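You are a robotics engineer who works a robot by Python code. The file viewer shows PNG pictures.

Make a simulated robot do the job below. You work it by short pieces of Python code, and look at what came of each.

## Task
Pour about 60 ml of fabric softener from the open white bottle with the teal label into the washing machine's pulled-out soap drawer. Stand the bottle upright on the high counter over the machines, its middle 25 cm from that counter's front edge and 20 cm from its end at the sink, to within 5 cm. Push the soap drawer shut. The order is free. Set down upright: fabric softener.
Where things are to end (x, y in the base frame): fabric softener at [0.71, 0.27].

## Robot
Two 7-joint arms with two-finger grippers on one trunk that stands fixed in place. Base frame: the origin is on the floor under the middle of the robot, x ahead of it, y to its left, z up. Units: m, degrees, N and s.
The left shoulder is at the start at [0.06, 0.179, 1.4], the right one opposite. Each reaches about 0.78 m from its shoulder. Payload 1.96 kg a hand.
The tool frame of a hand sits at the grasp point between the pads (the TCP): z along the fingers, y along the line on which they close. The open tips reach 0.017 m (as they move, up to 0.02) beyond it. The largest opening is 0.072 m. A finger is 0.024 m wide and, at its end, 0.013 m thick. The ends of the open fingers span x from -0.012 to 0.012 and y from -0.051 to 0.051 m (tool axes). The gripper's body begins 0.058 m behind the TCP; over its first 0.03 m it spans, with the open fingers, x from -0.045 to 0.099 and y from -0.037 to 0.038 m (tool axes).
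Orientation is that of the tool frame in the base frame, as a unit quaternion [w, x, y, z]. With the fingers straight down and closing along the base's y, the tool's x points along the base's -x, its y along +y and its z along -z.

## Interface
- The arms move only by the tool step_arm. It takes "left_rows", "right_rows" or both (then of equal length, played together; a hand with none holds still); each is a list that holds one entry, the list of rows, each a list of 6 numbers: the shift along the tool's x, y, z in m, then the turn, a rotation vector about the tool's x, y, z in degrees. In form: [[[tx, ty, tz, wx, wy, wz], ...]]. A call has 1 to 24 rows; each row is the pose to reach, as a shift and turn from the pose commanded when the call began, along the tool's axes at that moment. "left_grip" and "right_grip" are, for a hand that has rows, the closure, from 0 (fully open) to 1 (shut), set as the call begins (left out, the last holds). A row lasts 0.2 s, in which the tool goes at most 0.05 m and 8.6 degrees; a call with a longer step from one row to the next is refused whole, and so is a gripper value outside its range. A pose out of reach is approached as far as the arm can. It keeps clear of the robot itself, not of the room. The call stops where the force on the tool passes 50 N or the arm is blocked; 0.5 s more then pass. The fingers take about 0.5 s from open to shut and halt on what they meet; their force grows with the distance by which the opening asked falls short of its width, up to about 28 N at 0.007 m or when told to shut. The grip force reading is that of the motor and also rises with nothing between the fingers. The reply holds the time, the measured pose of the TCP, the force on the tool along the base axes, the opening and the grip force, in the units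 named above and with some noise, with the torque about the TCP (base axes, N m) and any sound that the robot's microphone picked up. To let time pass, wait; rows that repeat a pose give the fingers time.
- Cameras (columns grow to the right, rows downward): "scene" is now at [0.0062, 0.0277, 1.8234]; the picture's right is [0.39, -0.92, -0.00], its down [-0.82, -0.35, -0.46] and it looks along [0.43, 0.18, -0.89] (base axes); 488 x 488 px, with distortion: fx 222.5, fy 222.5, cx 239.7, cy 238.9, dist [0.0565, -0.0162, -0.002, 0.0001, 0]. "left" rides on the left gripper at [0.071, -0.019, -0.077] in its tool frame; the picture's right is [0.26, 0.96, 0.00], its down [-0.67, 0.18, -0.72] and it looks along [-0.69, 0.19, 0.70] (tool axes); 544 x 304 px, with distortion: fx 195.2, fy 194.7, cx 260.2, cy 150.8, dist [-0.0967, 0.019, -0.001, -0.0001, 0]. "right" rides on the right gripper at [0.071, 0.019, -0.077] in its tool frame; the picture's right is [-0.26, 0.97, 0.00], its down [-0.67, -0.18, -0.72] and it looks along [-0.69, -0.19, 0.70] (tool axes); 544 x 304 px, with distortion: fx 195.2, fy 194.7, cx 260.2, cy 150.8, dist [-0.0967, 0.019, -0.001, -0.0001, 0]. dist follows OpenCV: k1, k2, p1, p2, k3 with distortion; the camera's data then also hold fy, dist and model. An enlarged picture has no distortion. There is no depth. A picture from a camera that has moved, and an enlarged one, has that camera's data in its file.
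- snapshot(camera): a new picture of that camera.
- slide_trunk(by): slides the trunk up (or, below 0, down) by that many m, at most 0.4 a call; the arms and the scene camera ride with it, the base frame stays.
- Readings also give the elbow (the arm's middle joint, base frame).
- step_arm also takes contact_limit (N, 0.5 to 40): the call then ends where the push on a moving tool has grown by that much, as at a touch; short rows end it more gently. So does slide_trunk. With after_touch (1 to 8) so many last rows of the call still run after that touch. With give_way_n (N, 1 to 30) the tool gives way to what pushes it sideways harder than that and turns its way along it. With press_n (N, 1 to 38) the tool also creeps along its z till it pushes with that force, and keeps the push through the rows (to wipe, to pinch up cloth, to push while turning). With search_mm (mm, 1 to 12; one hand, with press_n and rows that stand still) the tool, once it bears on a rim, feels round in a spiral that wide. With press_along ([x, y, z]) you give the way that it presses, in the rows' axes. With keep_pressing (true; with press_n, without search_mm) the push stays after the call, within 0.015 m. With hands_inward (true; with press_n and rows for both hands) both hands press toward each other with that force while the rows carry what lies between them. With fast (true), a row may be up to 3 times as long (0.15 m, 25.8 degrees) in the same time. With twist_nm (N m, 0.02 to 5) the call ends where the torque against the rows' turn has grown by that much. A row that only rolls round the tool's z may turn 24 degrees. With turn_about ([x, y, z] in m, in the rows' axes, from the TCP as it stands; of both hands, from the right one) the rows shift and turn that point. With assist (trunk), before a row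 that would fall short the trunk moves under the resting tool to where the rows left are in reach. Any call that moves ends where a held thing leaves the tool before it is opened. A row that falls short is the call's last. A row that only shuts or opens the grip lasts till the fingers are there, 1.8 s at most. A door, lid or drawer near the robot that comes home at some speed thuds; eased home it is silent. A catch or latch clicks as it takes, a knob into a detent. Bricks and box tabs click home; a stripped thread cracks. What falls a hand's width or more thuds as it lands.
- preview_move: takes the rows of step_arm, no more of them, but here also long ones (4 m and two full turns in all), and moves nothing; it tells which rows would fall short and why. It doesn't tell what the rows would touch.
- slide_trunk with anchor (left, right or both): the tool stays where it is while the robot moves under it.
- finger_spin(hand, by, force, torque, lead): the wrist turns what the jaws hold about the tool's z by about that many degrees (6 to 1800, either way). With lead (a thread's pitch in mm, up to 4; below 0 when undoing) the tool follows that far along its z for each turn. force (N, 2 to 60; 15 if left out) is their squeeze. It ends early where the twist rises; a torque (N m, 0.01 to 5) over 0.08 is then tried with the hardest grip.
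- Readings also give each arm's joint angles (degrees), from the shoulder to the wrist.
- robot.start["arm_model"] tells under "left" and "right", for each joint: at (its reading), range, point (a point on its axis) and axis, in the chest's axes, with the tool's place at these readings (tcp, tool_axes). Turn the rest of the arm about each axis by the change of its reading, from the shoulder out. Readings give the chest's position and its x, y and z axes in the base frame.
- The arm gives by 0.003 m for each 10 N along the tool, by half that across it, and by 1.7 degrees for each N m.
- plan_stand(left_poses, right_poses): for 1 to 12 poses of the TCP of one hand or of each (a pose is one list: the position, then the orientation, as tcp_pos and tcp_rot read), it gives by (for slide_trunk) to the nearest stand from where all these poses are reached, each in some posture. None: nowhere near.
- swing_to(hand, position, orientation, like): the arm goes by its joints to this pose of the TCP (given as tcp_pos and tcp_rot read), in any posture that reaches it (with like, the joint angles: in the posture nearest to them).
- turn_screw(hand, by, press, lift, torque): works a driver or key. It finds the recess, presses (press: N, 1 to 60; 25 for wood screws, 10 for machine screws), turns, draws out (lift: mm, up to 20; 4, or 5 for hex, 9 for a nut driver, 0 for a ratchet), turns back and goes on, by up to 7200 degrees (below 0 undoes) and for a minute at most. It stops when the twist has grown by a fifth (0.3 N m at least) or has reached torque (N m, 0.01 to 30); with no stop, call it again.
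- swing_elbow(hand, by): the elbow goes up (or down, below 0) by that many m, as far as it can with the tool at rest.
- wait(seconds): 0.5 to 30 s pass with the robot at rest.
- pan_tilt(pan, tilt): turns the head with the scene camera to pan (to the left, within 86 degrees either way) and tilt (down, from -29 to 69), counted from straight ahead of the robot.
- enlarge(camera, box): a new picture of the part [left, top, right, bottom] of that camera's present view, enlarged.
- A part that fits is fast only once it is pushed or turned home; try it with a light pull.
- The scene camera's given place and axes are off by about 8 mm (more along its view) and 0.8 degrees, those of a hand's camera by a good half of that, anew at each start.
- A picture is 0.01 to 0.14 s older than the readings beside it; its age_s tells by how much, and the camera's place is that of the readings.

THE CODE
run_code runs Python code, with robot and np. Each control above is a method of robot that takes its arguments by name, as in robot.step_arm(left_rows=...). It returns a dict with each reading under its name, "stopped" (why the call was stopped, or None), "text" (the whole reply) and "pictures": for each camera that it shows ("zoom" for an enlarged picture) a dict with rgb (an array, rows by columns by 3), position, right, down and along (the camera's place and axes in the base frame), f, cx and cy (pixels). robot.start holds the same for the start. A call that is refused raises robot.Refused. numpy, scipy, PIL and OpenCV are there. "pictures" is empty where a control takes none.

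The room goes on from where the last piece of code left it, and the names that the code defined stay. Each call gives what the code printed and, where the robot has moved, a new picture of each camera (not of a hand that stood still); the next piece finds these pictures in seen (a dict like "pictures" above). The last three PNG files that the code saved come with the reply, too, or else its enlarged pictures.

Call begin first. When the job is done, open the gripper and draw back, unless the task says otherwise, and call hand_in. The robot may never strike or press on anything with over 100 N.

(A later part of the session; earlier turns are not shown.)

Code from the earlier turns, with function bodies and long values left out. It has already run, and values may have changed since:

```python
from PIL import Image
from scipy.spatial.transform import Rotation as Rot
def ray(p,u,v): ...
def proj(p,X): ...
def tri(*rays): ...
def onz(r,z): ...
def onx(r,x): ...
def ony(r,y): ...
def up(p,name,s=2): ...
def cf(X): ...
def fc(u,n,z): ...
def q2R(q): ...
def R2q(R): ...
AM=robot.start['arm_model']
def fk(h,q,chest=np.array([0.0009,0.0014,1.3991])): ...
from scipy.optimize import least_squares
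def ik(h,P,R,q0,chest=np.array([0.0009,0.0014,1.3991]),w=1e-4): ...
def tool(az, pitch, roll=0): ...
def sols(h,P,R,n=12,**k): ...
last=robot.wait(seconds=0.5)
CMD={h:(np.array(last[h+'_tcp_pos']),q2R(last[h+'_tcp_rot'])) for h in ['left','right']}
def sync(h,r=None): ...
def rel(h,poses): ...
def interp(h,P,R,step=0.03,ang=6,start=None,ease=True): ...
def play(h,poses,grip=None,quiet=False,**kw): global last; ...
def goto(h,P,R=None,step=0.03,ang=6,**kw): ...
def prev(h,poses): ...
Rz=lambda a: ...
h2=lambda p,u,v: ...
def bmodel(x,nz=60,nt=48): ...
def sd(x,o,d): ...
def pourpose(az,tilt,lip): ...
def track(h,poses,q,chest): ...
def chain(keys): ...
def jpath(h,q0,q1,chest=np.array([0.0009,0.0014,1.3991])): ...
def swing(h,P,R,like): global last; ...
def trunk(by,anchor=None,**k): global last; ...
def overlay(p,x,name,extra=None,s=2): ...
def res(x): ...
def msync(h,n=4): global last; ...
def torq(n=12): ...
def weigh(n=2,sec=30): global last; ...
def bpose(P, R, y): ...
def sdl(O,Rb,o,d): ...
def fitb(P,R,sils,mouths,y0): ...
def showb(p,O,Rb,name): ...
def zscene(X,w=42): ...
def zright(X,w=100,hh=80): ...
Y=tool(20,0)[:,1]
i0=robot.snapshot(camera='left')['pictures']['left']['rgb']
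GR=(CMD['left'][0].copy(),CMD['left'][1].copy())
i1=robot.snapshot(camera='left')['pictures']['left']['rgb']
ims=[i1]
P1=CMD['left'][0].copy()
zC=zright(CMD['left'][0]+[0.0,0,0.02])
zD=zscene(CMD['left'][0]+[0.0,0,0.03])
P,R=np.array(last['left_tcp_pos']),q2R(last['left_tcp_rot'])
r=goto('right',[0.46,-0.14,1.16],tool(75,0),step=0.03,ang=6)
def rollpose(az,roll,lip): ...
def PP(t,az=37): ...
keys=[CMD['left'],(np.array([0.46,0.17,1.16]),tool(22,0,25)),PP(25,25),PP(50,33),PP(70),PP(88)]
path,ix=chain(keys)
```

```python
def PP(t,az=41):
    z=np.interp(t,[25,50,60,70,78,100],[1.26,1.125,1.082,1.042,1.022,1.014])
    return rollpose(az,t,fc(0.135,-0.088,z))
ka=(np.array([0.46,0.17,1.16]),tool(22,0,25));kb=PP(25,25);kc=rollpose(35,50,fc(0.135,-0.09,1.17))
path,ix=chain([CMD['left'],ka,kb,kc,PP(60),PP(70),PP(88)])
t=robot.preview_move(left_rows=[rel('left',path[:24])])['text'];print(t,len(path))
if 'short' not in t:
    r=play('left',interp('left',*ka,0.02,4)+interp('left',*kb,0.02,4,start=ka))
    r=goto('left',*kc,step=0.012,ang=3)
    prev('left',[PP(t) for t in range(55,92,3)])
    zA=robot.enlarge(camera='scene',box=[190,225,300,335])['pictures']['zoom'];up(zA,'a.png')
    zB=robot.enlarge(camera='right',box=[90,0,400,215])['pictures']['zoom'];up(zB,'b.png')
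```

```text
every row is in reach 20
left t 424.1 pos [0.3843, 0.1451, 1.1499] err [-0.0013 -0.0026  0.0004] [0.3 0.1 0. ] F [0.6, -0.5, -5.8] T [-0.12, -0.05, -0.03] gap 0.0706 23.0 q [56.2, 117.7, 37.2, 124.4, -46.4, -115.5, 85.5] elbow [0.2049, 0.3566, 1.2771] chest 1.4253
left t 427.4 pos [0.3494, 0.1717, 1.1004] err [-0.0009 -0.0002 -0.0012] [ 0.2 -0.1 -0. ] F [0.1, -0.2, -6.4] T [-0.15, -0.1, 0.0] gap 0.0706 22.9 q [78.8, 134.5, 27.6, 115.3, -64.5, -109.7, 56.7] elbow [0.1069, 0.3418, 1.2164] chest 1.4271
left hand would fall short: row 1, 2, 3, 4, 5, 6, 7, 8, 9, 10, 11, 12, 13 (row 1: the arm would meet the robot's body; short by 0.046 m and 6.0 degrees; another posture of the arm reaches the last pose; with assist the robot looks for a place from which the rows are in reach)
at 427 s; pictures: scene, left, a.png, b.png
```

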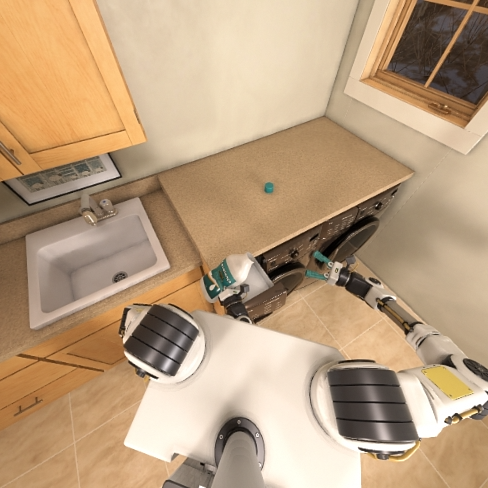

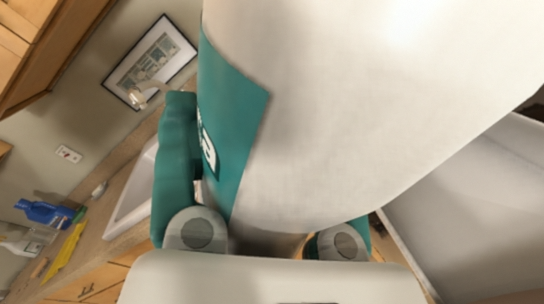

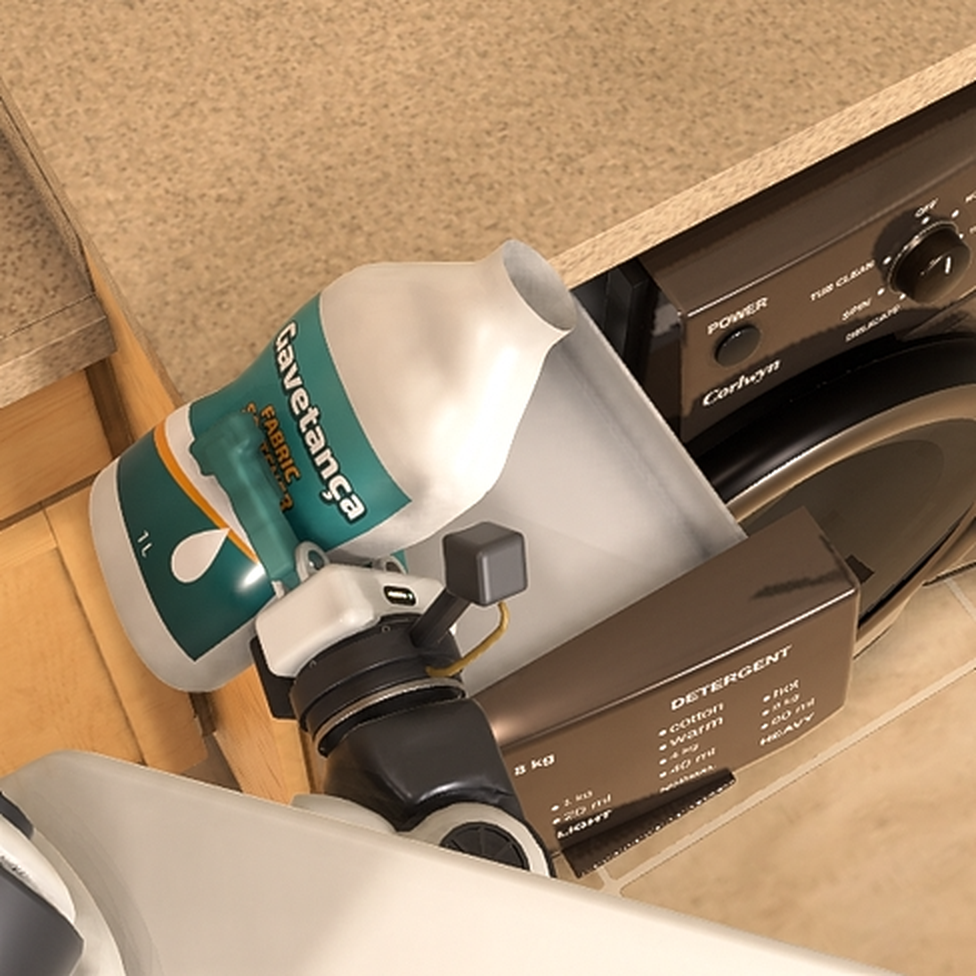

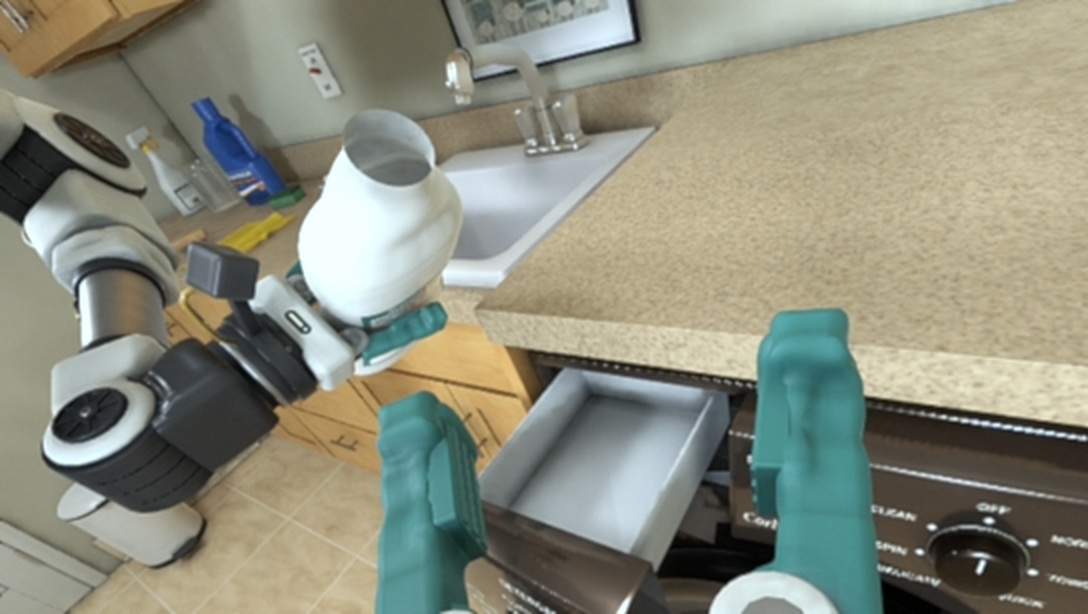

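```python
def mkPP(az,u,n,dz=0):
    def PP(t):
        z=np.interp(t,[25,50,60,70,78,100],[1.26,1.125,1.082,1.042,1.022,1.014])+dz
        return rollpose(az,t,fc(u,n,z))
    return PP
for az,u,n in [(41,0.135,-0.088),(37,0.135,-0.088),(34,0.135,-0.095),(30,0.135,-0.10),(37,0.15,-0.088),(37,0.12,-0.088),(33,0.12,-0.09)]:
    f=mkPP(az,u,n);pp=interp('left',*f(56),0.008,2,ease=False)+[f(t) for t in range(59,92,3)]
    print(az,u,n,cf(f(80)[0]),len(pp),end=' ');prev('left',pp)
```

```text
41 0.135 -0.088 [ 0.0015 -0.0807  1.0195] 19 left hand would fall short: row 2, 3, 4, 5, 6, 7, 8, 9, 10, 11, 12, 13, 14, 15, 16, 17, 18, 19 (row 2: the arm would meet the robot's body; short by 0.006 m and 1.0 degrees; another posture of the arm reaches the last pose; with assist the robot looks for a place from which the rows are in reach)
37 0.135 -0.088 [ 0.0023 -0.0714  1.0195] 19 left hand would fall short: row 5, 6, 7, 8, 9, 10, 11, 12, 13, 14, 15, 16, 17, 18, 19 (row 5: the arm would meet the robot's body; short by 0.006 m and 1.0 degrees; another posture of the arm reaches the last pose; with assist the robot looks for a place from which the rows are in reach)
34 0.135 -0.095 [ 0.0033 -0.0714  1.0195] 19 left hand would fall short: row 6, 7, 8, 9, 10, 11, 12, 13, 14, 15, 16, 17, 18 (row 6: the arm would meet the robot's body; short by 0.007 m and 1.0 degrees; another posture of the arm reaches the last pose; with assist the robot looks for a place from which the rows are in reach)
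30 0.135 -0.1 [ 0.0053 -0.0673  1.0195] 19 left hand would fall short: row 11, 12, 13, 14, 15 (row 11: the arm would meet the robot's body; short by 0.005 m and 3.0 degrees; another posture of the arm reaches the last pose; with assist the robot looks for a place from which the rows are in reach)
37 0.15 -0.088 [ 0.0173 -0.0714  1.0195] 19 left hand would fall short: row 4, 5, 6, 7, 8, 9, 10, 11, 12, 13, 14, 15, 16, 17, 18, 19 (row 4: the arm would meet the robot's body; short by 0.007 m and 1.0 degrees; another posture of the arm reaches the last pose; with assist the robot looks for a place from which the rows are in reach)
37 0.12 -0.088 [-0.0127 -0.0714  1.0195] 19 left hand would fall short: row 6, 7, 8, 9, 10, 11, 12, 13, 14, 15, 16, 17, 18 (row 6: the arm would meet the robot's body; short by 0.006 m and 1.0 degrees; another posture of the arm reaches the last pose; with assist the robot looks for a place from which the rows are in reach)
33 0.12 -0.09 [-0.0112 -0.0642  1.0195] 19 every row is in reach
at 427 s; pictures: scene
```

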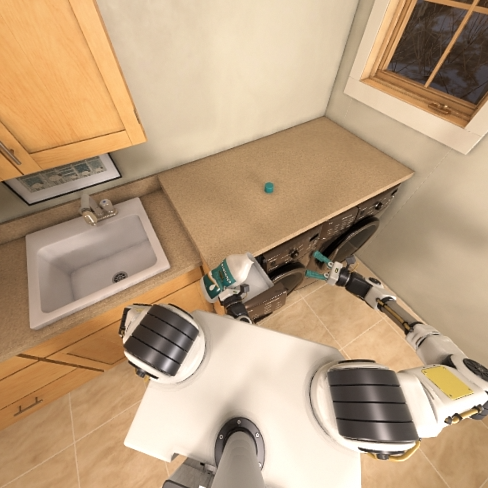

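```python
def fam(h,P,R,chest,q):
    out=[]
    for j1 in range(50,111,10):
        rg=np.array(AM[h]['range'])
        def f(x):
            p,Rr,_,_=fk(h,np.r_[j1,x],chest);return np.r_[p-P,0.2*Rot.from_matrix(Rr@R.T).as_rotvec()]
        s=least_squares(f,q[1:]);
        if s.cost<1e-8: out.append((np.r_[j1,s.x],fk(h,np.r_[j1,s.x],chest)[2][3]))
    return out
for ch in [1.445,1.38,1.32]:
    for t in [60,82]:
        P,R=mkPP(38,0.125,-0.088)(t);print(ch,t)
        for q,e in fam('left',P,R,np.array([0.002,0,ch]),np.array(last['left_joint angles'])):
            if q[5]>-118: print('   ',q.round(),e.round(3))
```

```text
1.445 60
    [  70.  139.   26.   96.  -56. -113.   63.] [0.127 0.316 1.221]
    [  80.  142.   24.   96.  -63. -108.   60.] [0.098 0.313 1.213]
    [  90.  145.   21.   96.  -70. -103.   58.] [0.073 0.307 1.207]
    [100. 147.  17.  96. -76. -98.  56.] [0.049 0.298 1.202]
    [110. 148.  13.  96. -81. -93.  55.] [0.029 0.287 1.198]
1.445 82
    [  70.  139.   25.   94.  -55. -113.   44.] [0.126 0.315 1.22 ]
    [  80.  142.   23.   94.  -63. -108.   41.] [0.098 0.313 1.213]
    [  90.  145.   20.   94.  -69. -103.   38.] [0.072 0.308 1.207]
    [100. 147.  17.  94. -75. -98.  37.] [0.049 0.299 1.202]
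    [110. 148.  13.  94. -81. -93.  36.] [0.028 0.288 1.199]
1.38 60
    [  80.  135.   25.  112.  -63. -112.   51.] [0.104 0.342 1.168]
    [  90.  138.   22.  112.  -70. -106.   48.] [0.073 0.335 1.159]
    [ 100.  140.   18.  112.  -75. -100.   46.] [0.045 0.325 1.152]
    [110. 142.  14. 112. -80. -95.  45.] [0.02  0.312 1.147]
1.38 82
    [  80.  134.   24.  111.  -63. -112.   32.] [0.103 0.344 1.169]
    [  90.  137.   21.  111.  -69. -106.   29.] [0.072 0.338 1.161]
    [ 100.  139.   17.  111.  -75. -100.   27.] [0.044 0.328 1.154]
    [110. 141.  13. 111. -80. -95.  25.] [0.019 0.315 1.149]
1.32 60
    [  80.  130.   27.  125.  -64. -115.   42.] [0.108 0.361 1.125]
    [  90.  133.   24.  125.  -70. -108.   39.] [0.074 0.353 1.113]
    [ 100.  136.   20.  125.  -75. -102.   37.] [0.043 0.341 1.104]
    [110. 138.  15. 125. -79. -96.  35.] [0.016 0.327 1.097]
1.32 82
    [  80.  129.   26.  124.  -63. -116.   23.] [0.108 0.364 1.128]
    [  90.  132.   23.  124.  -69. -109.   20.] [0.073 0.357 1.116]
    [ 100.  135.   19.  124.  -75. -102.   18.] [0.042 0.346 1.107]
    [110. 137.  14. 124. -79. -96.  16.] [0.013 0.331 1.101]
at 427 s; pictures: none, as the robot has not moved
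```

```python
for az,u,n,dz in [(41,0.125,-0.085,0.075),(38,0.125,-0.088,0.075),(36,0.125,-0.09,0.075),(36,0.12,-0.09,0.11),(36,0.12,-0.09,0.04)]:
    f=mkPP(az,u,n,dz);pp=interp('left',*f(56),0.008,2,ease=False)+[f(t) for t in range(59,92,3)]
    print(az,u,n,dz,cf(f(80)[0]),len(pp),end=' ');prev('left',pp)
```

```text
41 0.125 -0.085 0.075 [-0.0085 -0.0777  1.0945] 16 every row is in reach
38 0.125 -0.088 0.075 [-0.008  -0.0737  1.0945] 15 every row is in reach
36 0.125 -0.09 0.075 [-0.0074 -0.0711  1.0945] 15 every row is in reach
36 0.12 -0.09 0.11 [-0.0124 -0.0711  1.1295] 18 every row is in reach
36 0.12 -0.09 0.04 [-0.0124 -0.0711  1.0595] 15 every row is in reach
at 427 s; pictures: scene
```

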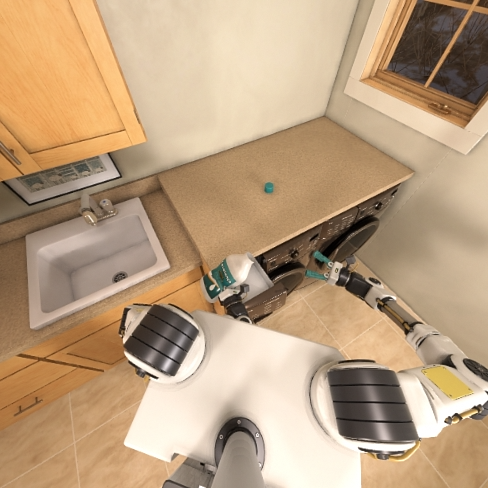

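```python
f=mkPP(39,0.127,-0.087,0.075);PP=mkPP(39,0.127,-0.087,0)
r=goto('left',*f(60),step=0.008,ang=2)
trunk(-0.075,anchor='right',contact_limit=4)
print(CMD['left'][0],PP(60)[0])
prev('left',[PP(t) for t in range(60,92,2)])
zA=robot.enlarge(camera='scene',box=[185,225,295,335])['pictures']['zoom'];up(zA,'a.png')
zB=robot.enlarge(camera='right',box=[110,50,370,200])['pictures']['zoom'];up(zB,'b.png')
```

```text
left t 429.6 pos [0.3336, 0.1818, 1.1094] err [-0.0004 -0.0008 -0.0002] [0.1 0.  0.2] F [0.2, -0.5, -5.6] T [-0.16, -0.14, -0.01] gap 0.0706 23.0 q [87.5, 136.2, 23.7, 118.1, -68.9, -109.9, 43.5] elbow [0.0838, 0.3413, 1.2104] chest 1.4268
None [0.002, -0.0005, 1.354] [0.3334, 0.1821, 1.035] [0.4589, -0.1404, 1.16] [87.6, 136.4, 23.7, 117.5, -69.0, -109.6, 43.6]
[0.3334 0.1821 1.035 ] [0.334  0.1826 1.0346]
every row is in reach
at 435 s; pictures: scene, left, a.png, b.png
```

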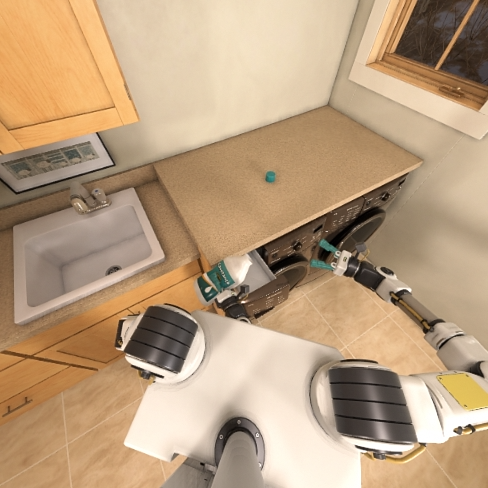

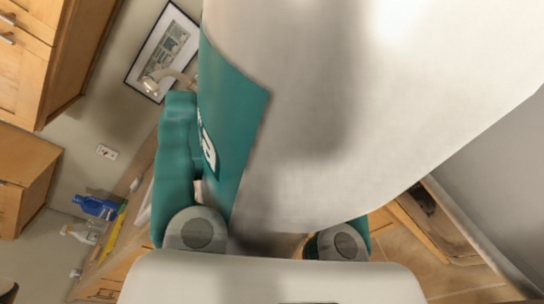

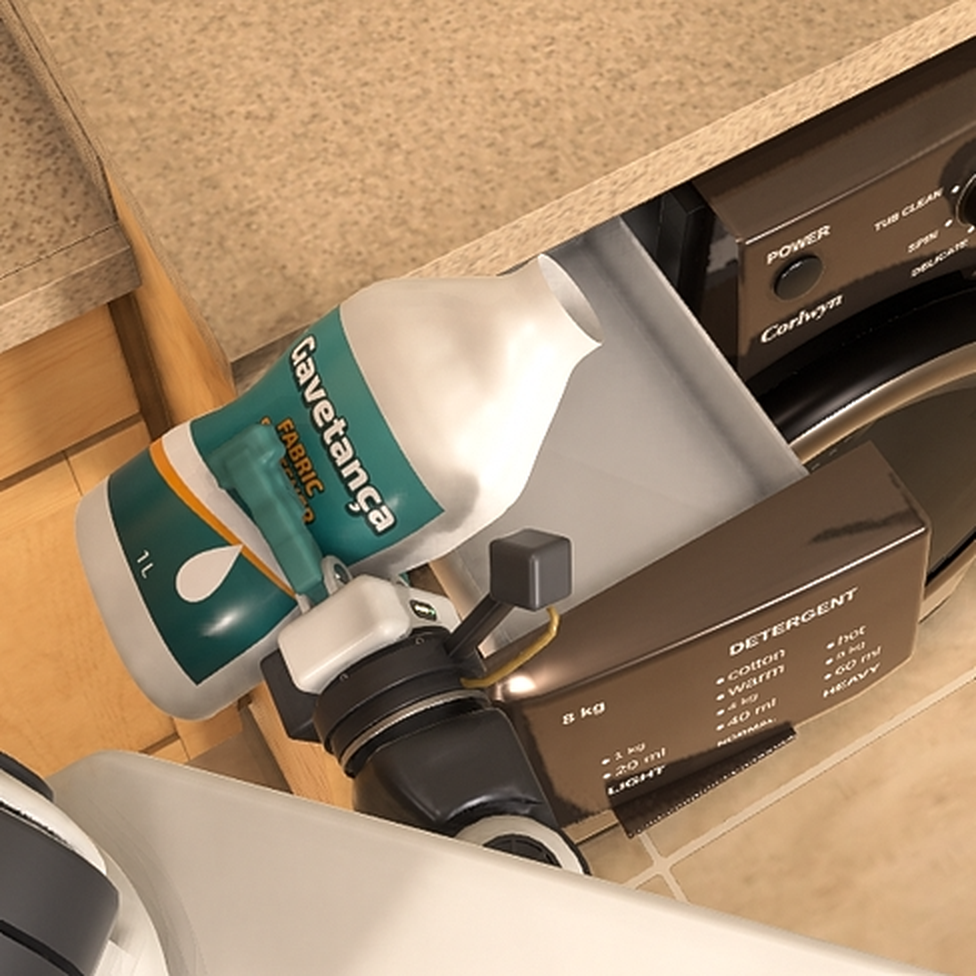

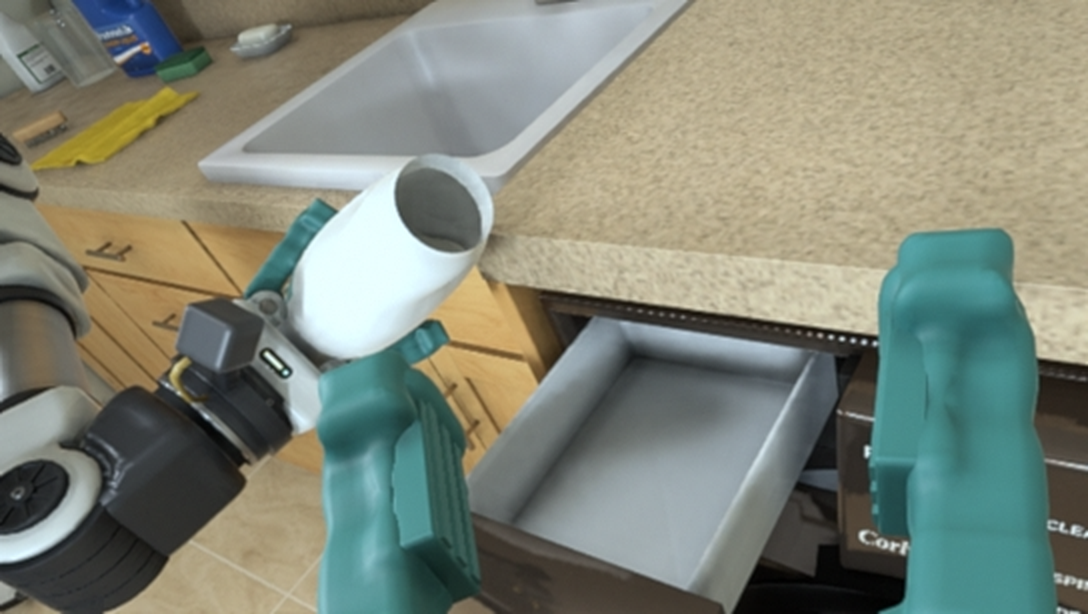

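```python
P,R=np.array(last['left_tcp_pos']),q2R(last['left_tcp_rot'])
M,e=tri(h2(zA,571,299),h2(zB,444,203));print('mouth',cf(M),R.T@(M-P),e)
r=goto('left',*PP(60),step=0.005,ang=1)
Wl=[]
for i in range(2):
    last=robot.wait(seconds=30);Wl.append(last['left_mean force']);print(last['left_mean force'],last['left_finger_gap'])
    im=robot.snapshot(camera='left')['pictures']['left']['rgb']
    if last['left_finger_gap']<0.0698: break
print(CMD['left'][1].T@torq(10))
```

```text
mouth [ 0.1227 -0.0842  1.0951] [0.1344 0.0076 0.005 ] [0.0009, 0.0009]
left t 435.1 pos [0.3331, 0.182, 1.0352] err [-0.0009 -0.0006  0.0006] [0.3 0.  0.2] F [0.2, 0.3, -6.0] T [-0.16, -0.14, 0.0] gap 0.0706 22.9 q [87.6, 136.4, 23.7, 117.6, -69.0, -109.7, 43.6] elbow [0.0824, 0.34, 1.139] chest 1.354
[-0.03, 0.0, -6.02] 0.0706
[0.01, -0.01, -6.01] 0.0706
[ 0.0073 -0.0073 -0.1746]
at 500 s; pictures: scene
```

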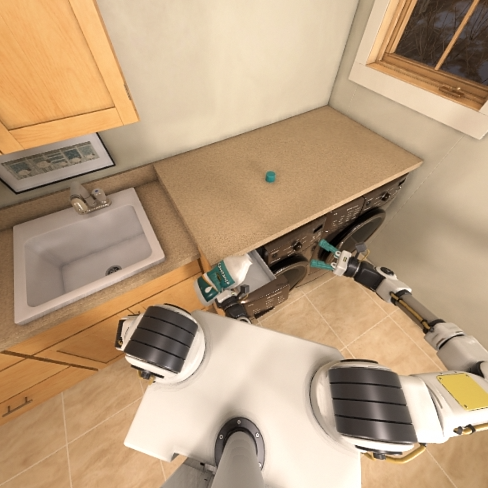

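```python
W0=6.00;cur=60.
def rollto(t,rate=1.5,quiet=True):
    global cur
    n=max(1,int(np.ceil(abs(t-cur)/rate)));r=play('left',[PP(a) for a in np.linspace(cur,t,n+1)[1:]],quiet=quiet);cur=t;return r
def look():
    return robot.enlarge(camera='right',box=[190,85,330,205])['pictures']['zoom']['rgb']
def pulse(t,hold,back=5):
    rollto(t-2);r=rollto(t,0.7);t0=r['t']
    fs=robot.wait(seconds=hold)['left_mean force'][2]
    im=look();r=rollto(t-back,2.5)
    print('pulse',t,'hold',hold,'F',fs,'dur',round(r['t']-t0,1),'gap',r['left_finger_gap'],[l for l in r['text'].split('\n') if 'sound' in l or 'hear' in l])
    return im
ims=[]
for t in [68,71,73]:
    ims.append(pulse(t,0.5));robot.wait(seconds=1);w=-robot.wait(seconds=6)['left_mean force'][2];print('w',w)
    if w<W0-0.17:break
ims.append(look())
def sheet(ims,name='a.png'):
    ims=list(ims)
    if len(ims)%2: ims.append(np.zeros_like(ims[0]))
    Image.fromarray(np.vstack([np.hstack(ims[i:i+2]) for i in range(0,len(ims),2)])).save(name)
sheet(ims)
```

```text
pulse 68 hold 0.5 F -6.05 dur 1.2 gap 0.0706 []
w 6.03
pulse 71 hold 0.5 F -5.76 dur 1.4 gap 0.0706 []
w 5.93
pulse 73 hold 0.5 F -5.9 dur 1.4 gap 0.0706 []
w 5.97
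at 531 s; pictures: scene, left, a.png
```

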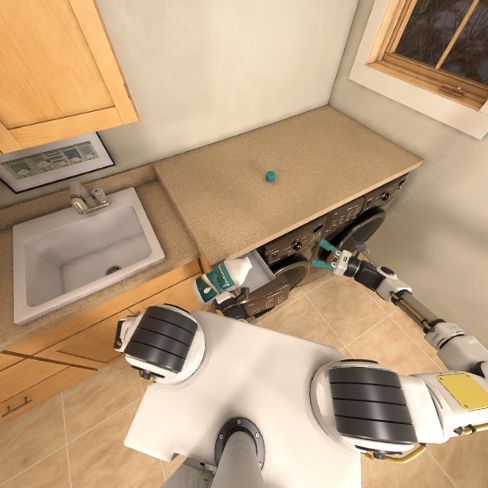

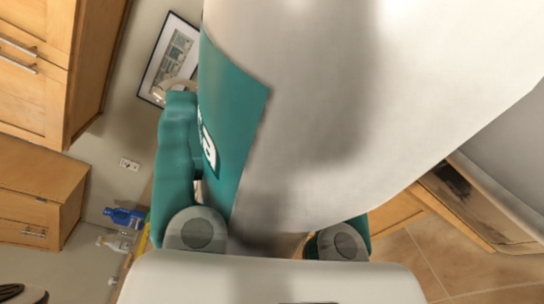

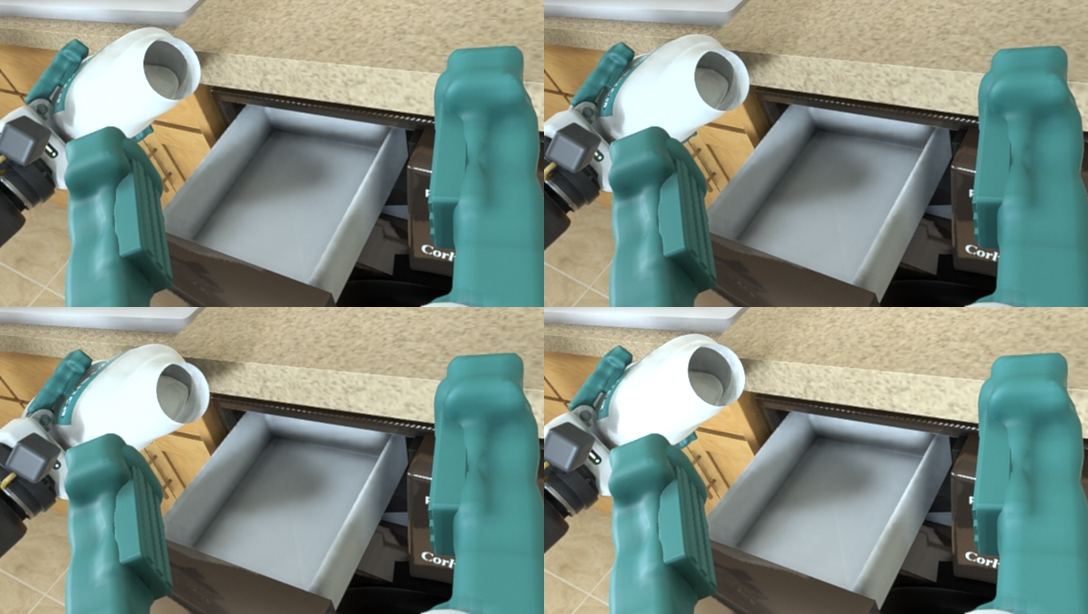

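```python
ims=[]
for t in [75,76.5,78]:
    ims.append(pulse(t,0.7));robot.wait(seconds=1);w=-robot.wait(seconds=10)['left_mean force'][2];print('w',w)
    if w<W0-0.12:break
ims.append(look());sheet(ims)
```

```text
pulse 75 hold 0.7 F -5.97 dur 1.6 gap 0.0706 []
w 5.96
pulse 76.5 hold 0.7 F -6.14 dur 1.5 gap 0.0706 []
w 5.98
pulse 78 hold 0.7 F -6.17 dur 1.5 gap 0.0706 []
w 5.96
at 575 s; pictures: scene, left, a.png
```

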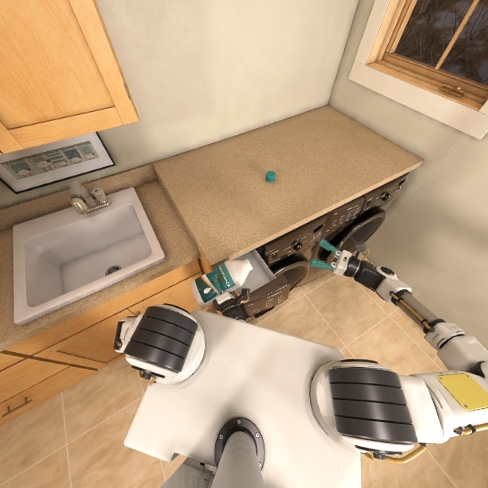

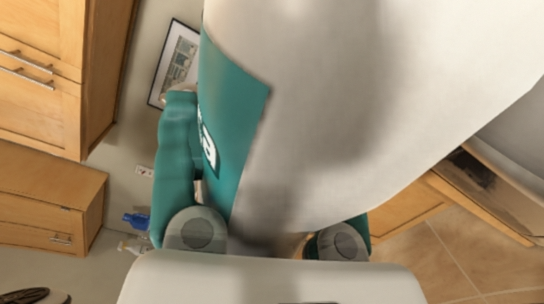

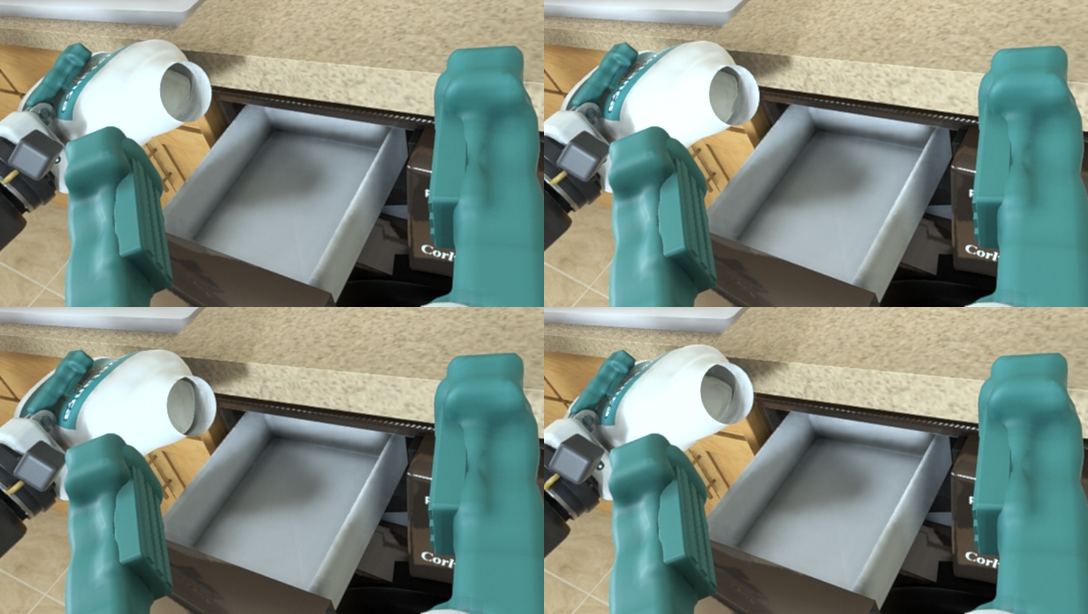

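```python
ims=[]
for t in [79,80,81]:
    ims.append(pulse(t,0.8));robot.wait(seconds=1);w=-robot.wait(seconds=10)['left_mean force'][2];print('w',w)
    if w<W0-0.13:break
ims.append(look());sheet(ims)
```

```text
pulse 79 hold 0.8 F -5.92 dur 1.8 gap 0.0706 []
w 5.95
pulse 80 hold 0.8 F -6.0 dur 1.5 gap 0.0706 []
w 5.9
pulse 81 hold 0.8 F -5.87 dur 1.8 gap 0.0706 []
w 5.93
at 619 s; pictures: scene, left, a.png
```

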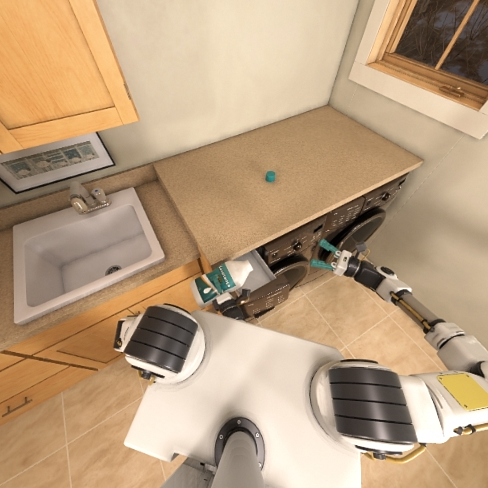

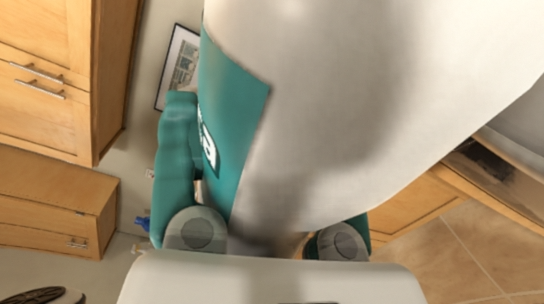

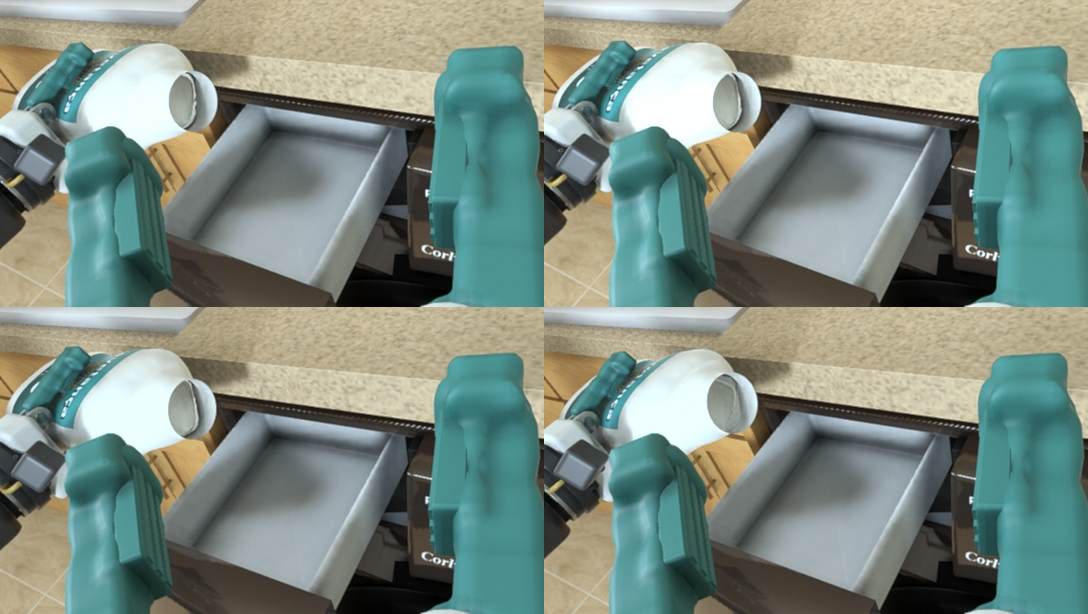

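```python
print(weigh(2))
zA=robot.enlarge(camera='scene',box=[215,235,290,310])['pictures']['zoom'];up(zA,'a.png')
zB=robot.enlarge(camera='right',box=[200,105,310,195])['pictures']['zoom'];up(zB,'b.png')
print(CMD['left'][1].T@torq(10))
```

```text
weigh [[-0.02, -0.01, -5.99], [0.02, -0.04, -5.99]]
5.99
[-0.0053 -0.0106 -0.1224]
at 685 s; pictures: scene, a.png, b.png
```

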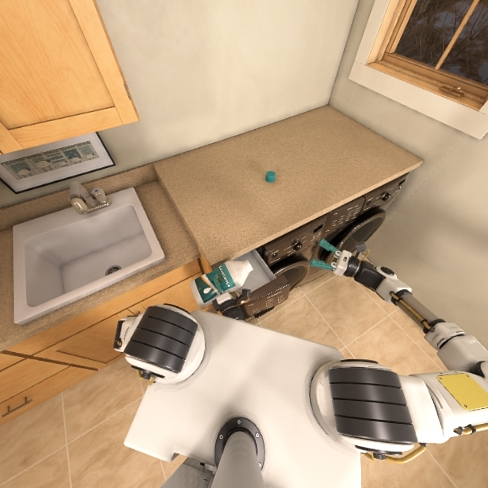

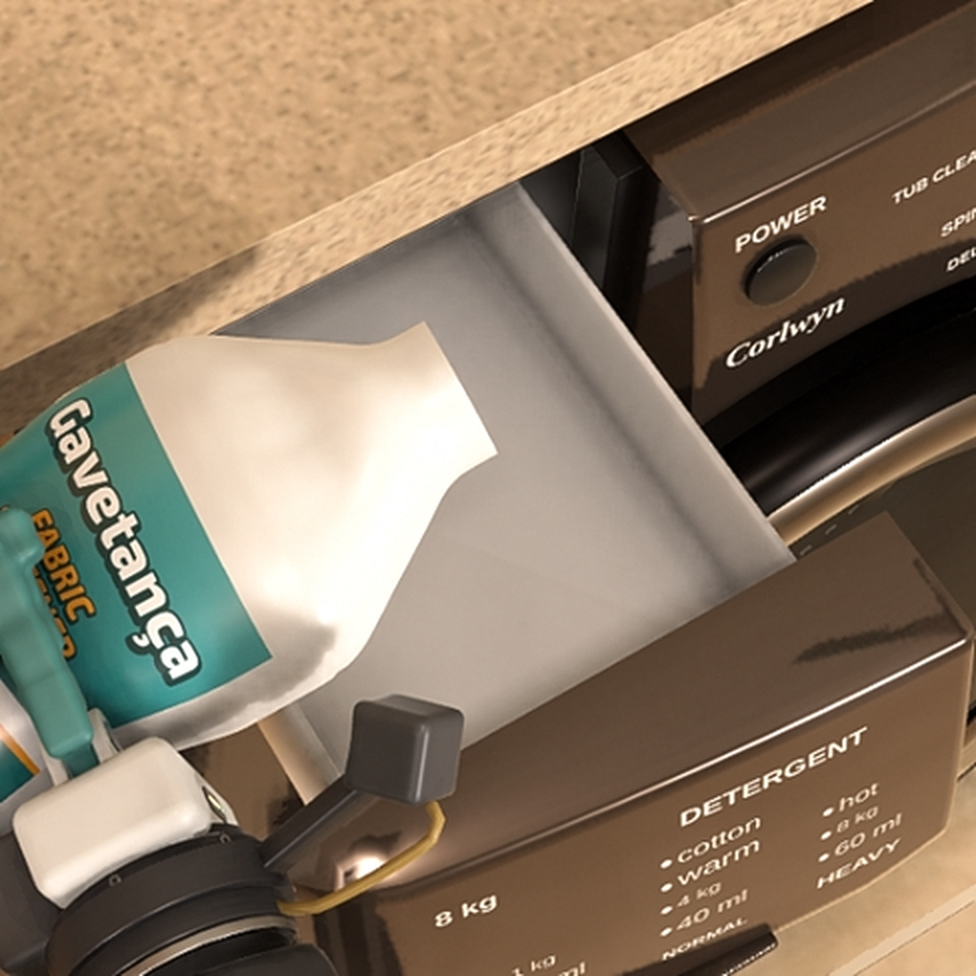

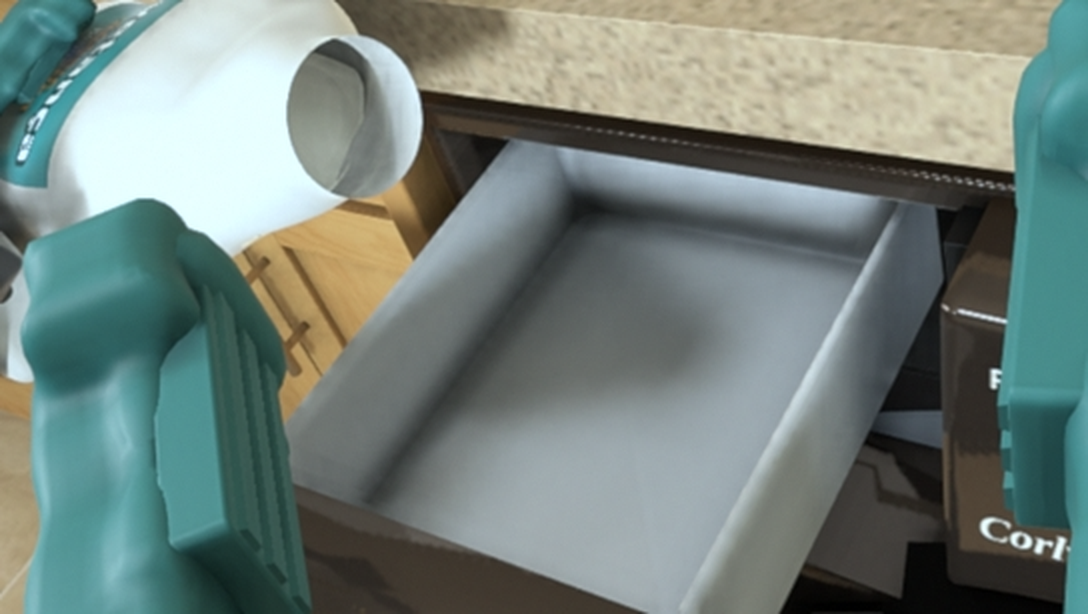

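```python
def trayc(im):
    a=im[150:260,230:330].reshape(-1,3).astype(float);return (a.mean(0)/a.mean()).round(3),np.round(np.abs(a[:,2]-a[:,0]).max())
ims=[];ref=trayc(look());print(ref)
for t in [82,83,84]:
    ims.append(pulse(t,0.8));robot.wait(seconds=1);w=-robot.wait(seconds=10)['left_mean force'][2];tc=trayc(ims[-1]);print('w',w,tc)
    if w<W0-0.13 or tc[1]>ref[1]+15:break
ims.append(look());sheet(ims)
```

```text
(array([0.951, 1.018, 1.03 ]), np.float64(21.0))
pulse 82 hold 0.8 F -5.99 dur 1.8 gap 0.0707 []
w 5.94 (array([0.952, 1.018, 1.03 ]), np.float64(21.0))
pulse 83 hold 0.8 F -6.14 dur 1.7 gap 0.0707 []
w 5.98 (array([0.952, 1.018, 1.03 ]), np.float64(20.0))
pulse 84 hold 0.8 F -5.88 dur 2.1 gap 0.0707 []
w 5.91 (array([0.953, 1.019, 1.028]), np.float64(24.0))
at 730 s; pictures: scene, a.png
```

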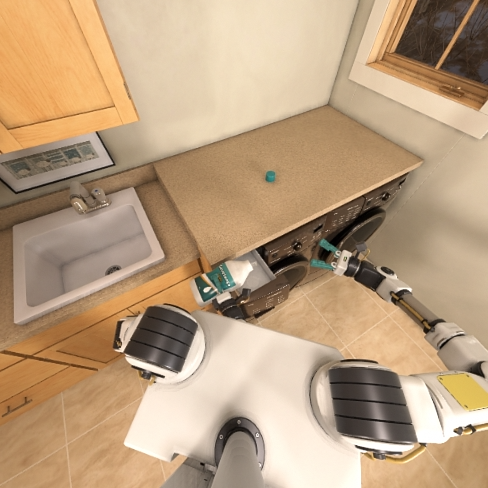

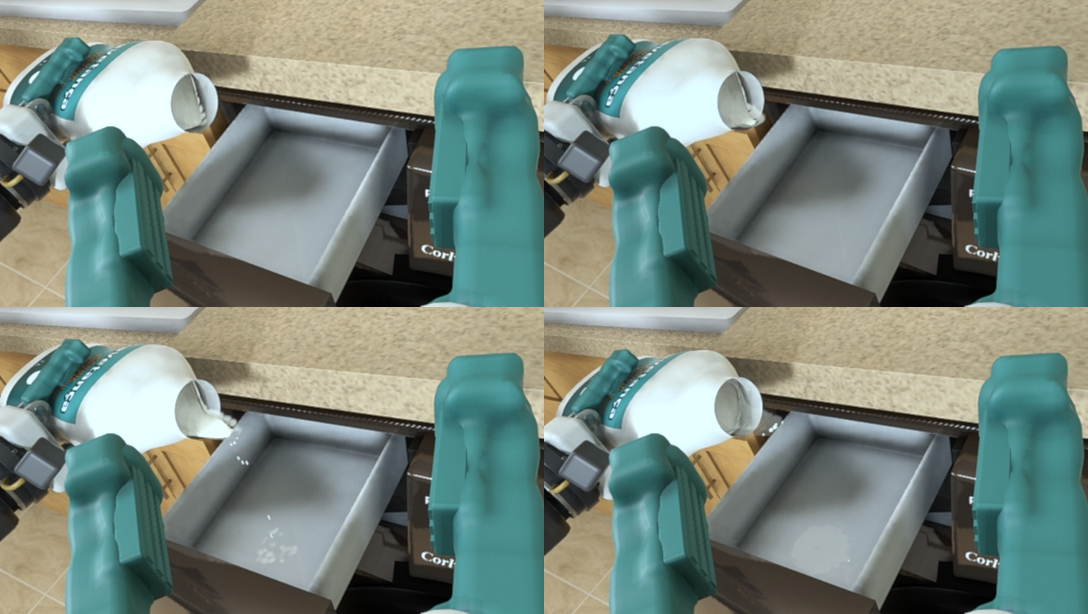

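```python
up({'rgb':ims[2]},'c.png')
w=weigh(1);print(w,(W0-w)/9.81*1000)
zA=robot.enlarge(camera='scene',box=[215,235,290,310])['pictures']['zoom'];up(zA,'a.png')
zB=robot.enlarge(camera='right',box=[200,105,310,195])['pictures']['zoom'];up(zB,'b.png')
```

```text
weigh [[-0.09, 0.01, -5.98]]
5.98 2.0387359836900685
at 761 s; pictures: scene, c.png, a.png, b.png
```

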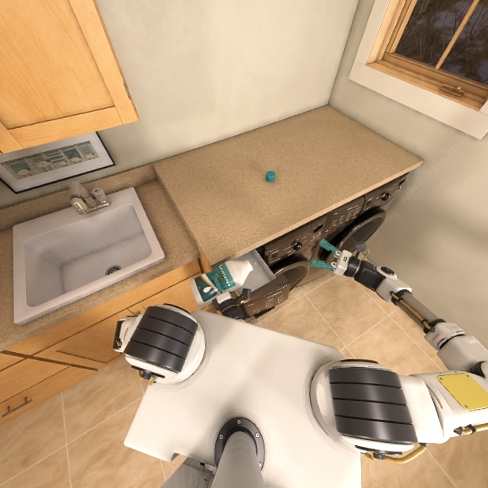

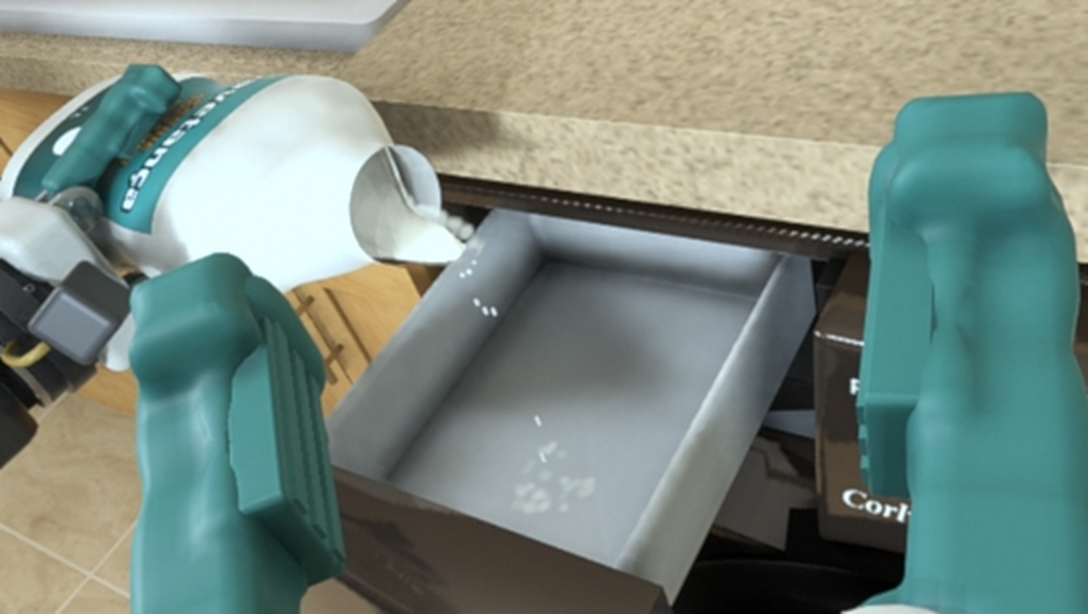

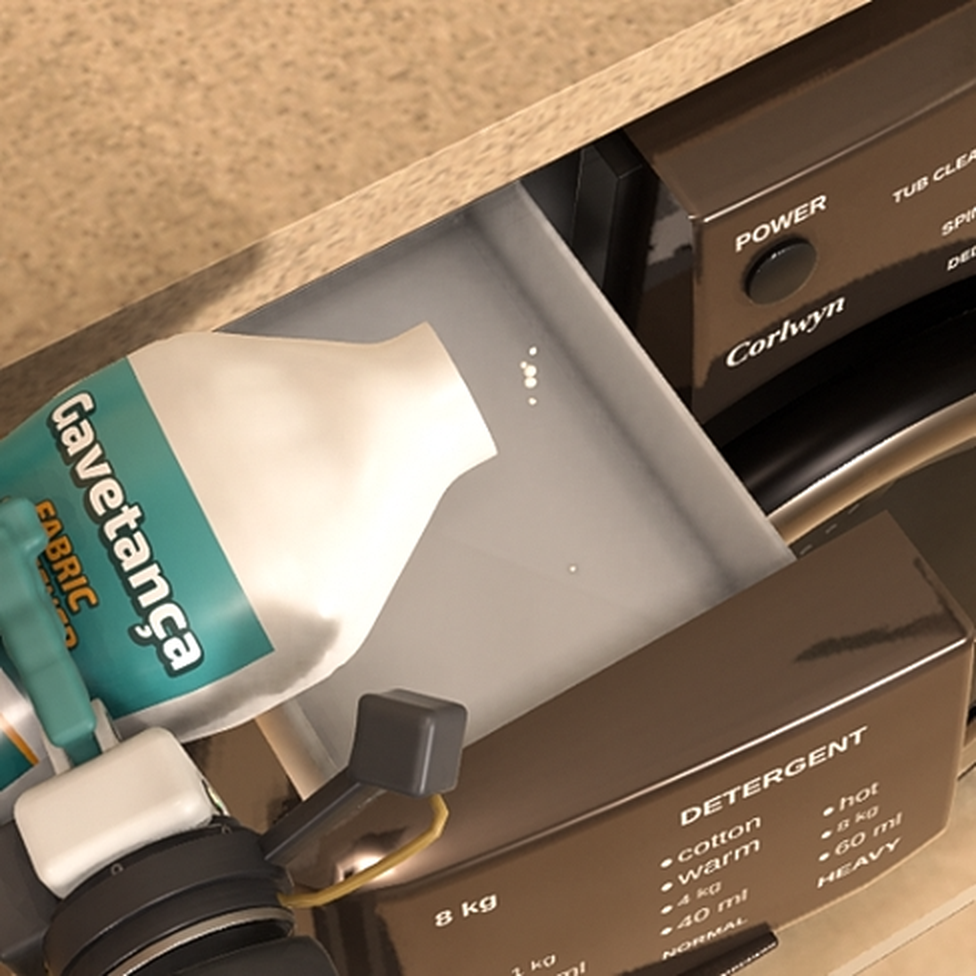

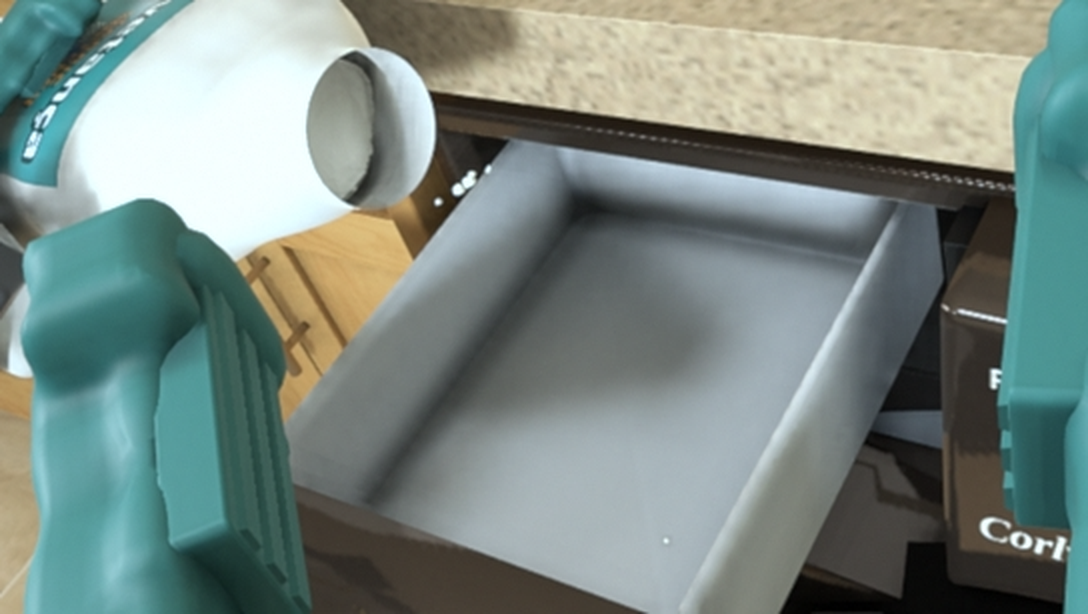

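```python
P,R=CMD['left']
M,e=tri(h2(zA,530,378),h2(zB,465,184));print('drops',cf(M),R.T@(M-P),e)
M,e=tri(h2(zA,573,568),h2(zB,666,540));print('floor drop',cf(M),e)
zl_=robot.enlarge(camera='right',box=[190,85,330,205])['pictures']['zoom']
print('landing',cf(onz(h2(zl_,552,485),M[2])))
PP2=mkPP(39,0.112,-0.084,-0.004)
prev('left',[PP2(t) for t in np.arange(79,90,1)])
```

```text
drops [ 0.1562 -0.0817  1.0181] [0.1593 0.0304 0.0104] [0.0013, 0.0013]
floor drop [ 0.1821 -0.0855  0.863 ] [0.0005, 0.0005]
landing [ 0.1498 -0.0835  0.863 ]
every row is in reach
at 761 s; pictures: scene, 502_zoom.png
```

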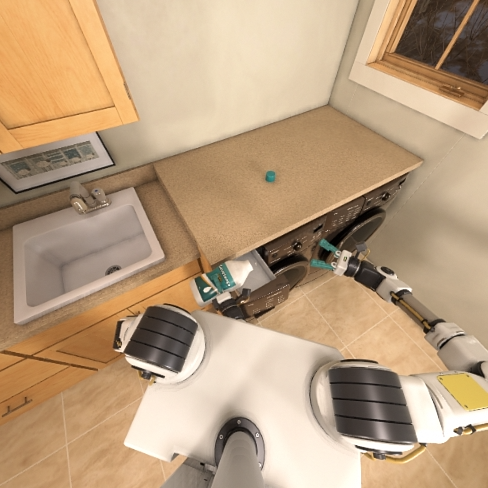

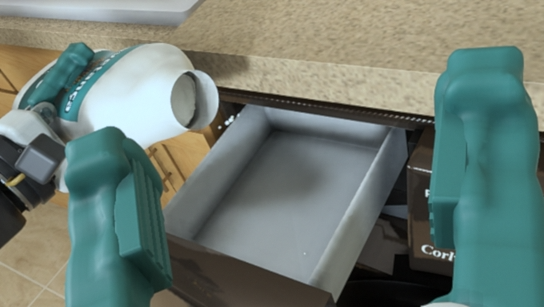

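```python
PP=mkPP(39,0.115,-0.085,-0.004)
r=goto('left',*PP(cur),step=0.003,ang=1)
robot.wait(seconds=1)
im=pulse(84.5,2.0)
i2=look()
w=weigh(1);print(w,(W0-w)/9.81*1000)
sheet([im,i2,look(),robot.enlarge(camera='left',box=[300,60,544,280])['pictures']['zoom']['rgb']])
```

```text
left t 762.6 pos [0.3227, 0.1973, 1.0121] err [ 0.0012 -0.0019 -0.0015] [-0.3  0.2 -0.2] F [0.0, 0.1, -6.4] T [-0.07, -0.03, 0.0] gap 0.0707 27.6 q [94.7, 135.6, 18.7, 115.5, -71.2, -105.8, 28.9] elbow [0.0573, 0.3412, 1.1367] chest 1.352
pulse 84.5 hold 2.0 F -5.95 dur 2.8 gap 0.0707 []
weigh [[-0.01, 0.03, -5.97]]
5.97 3.0581039755351935
at 800 s; pictures: scene, left, a.png
```

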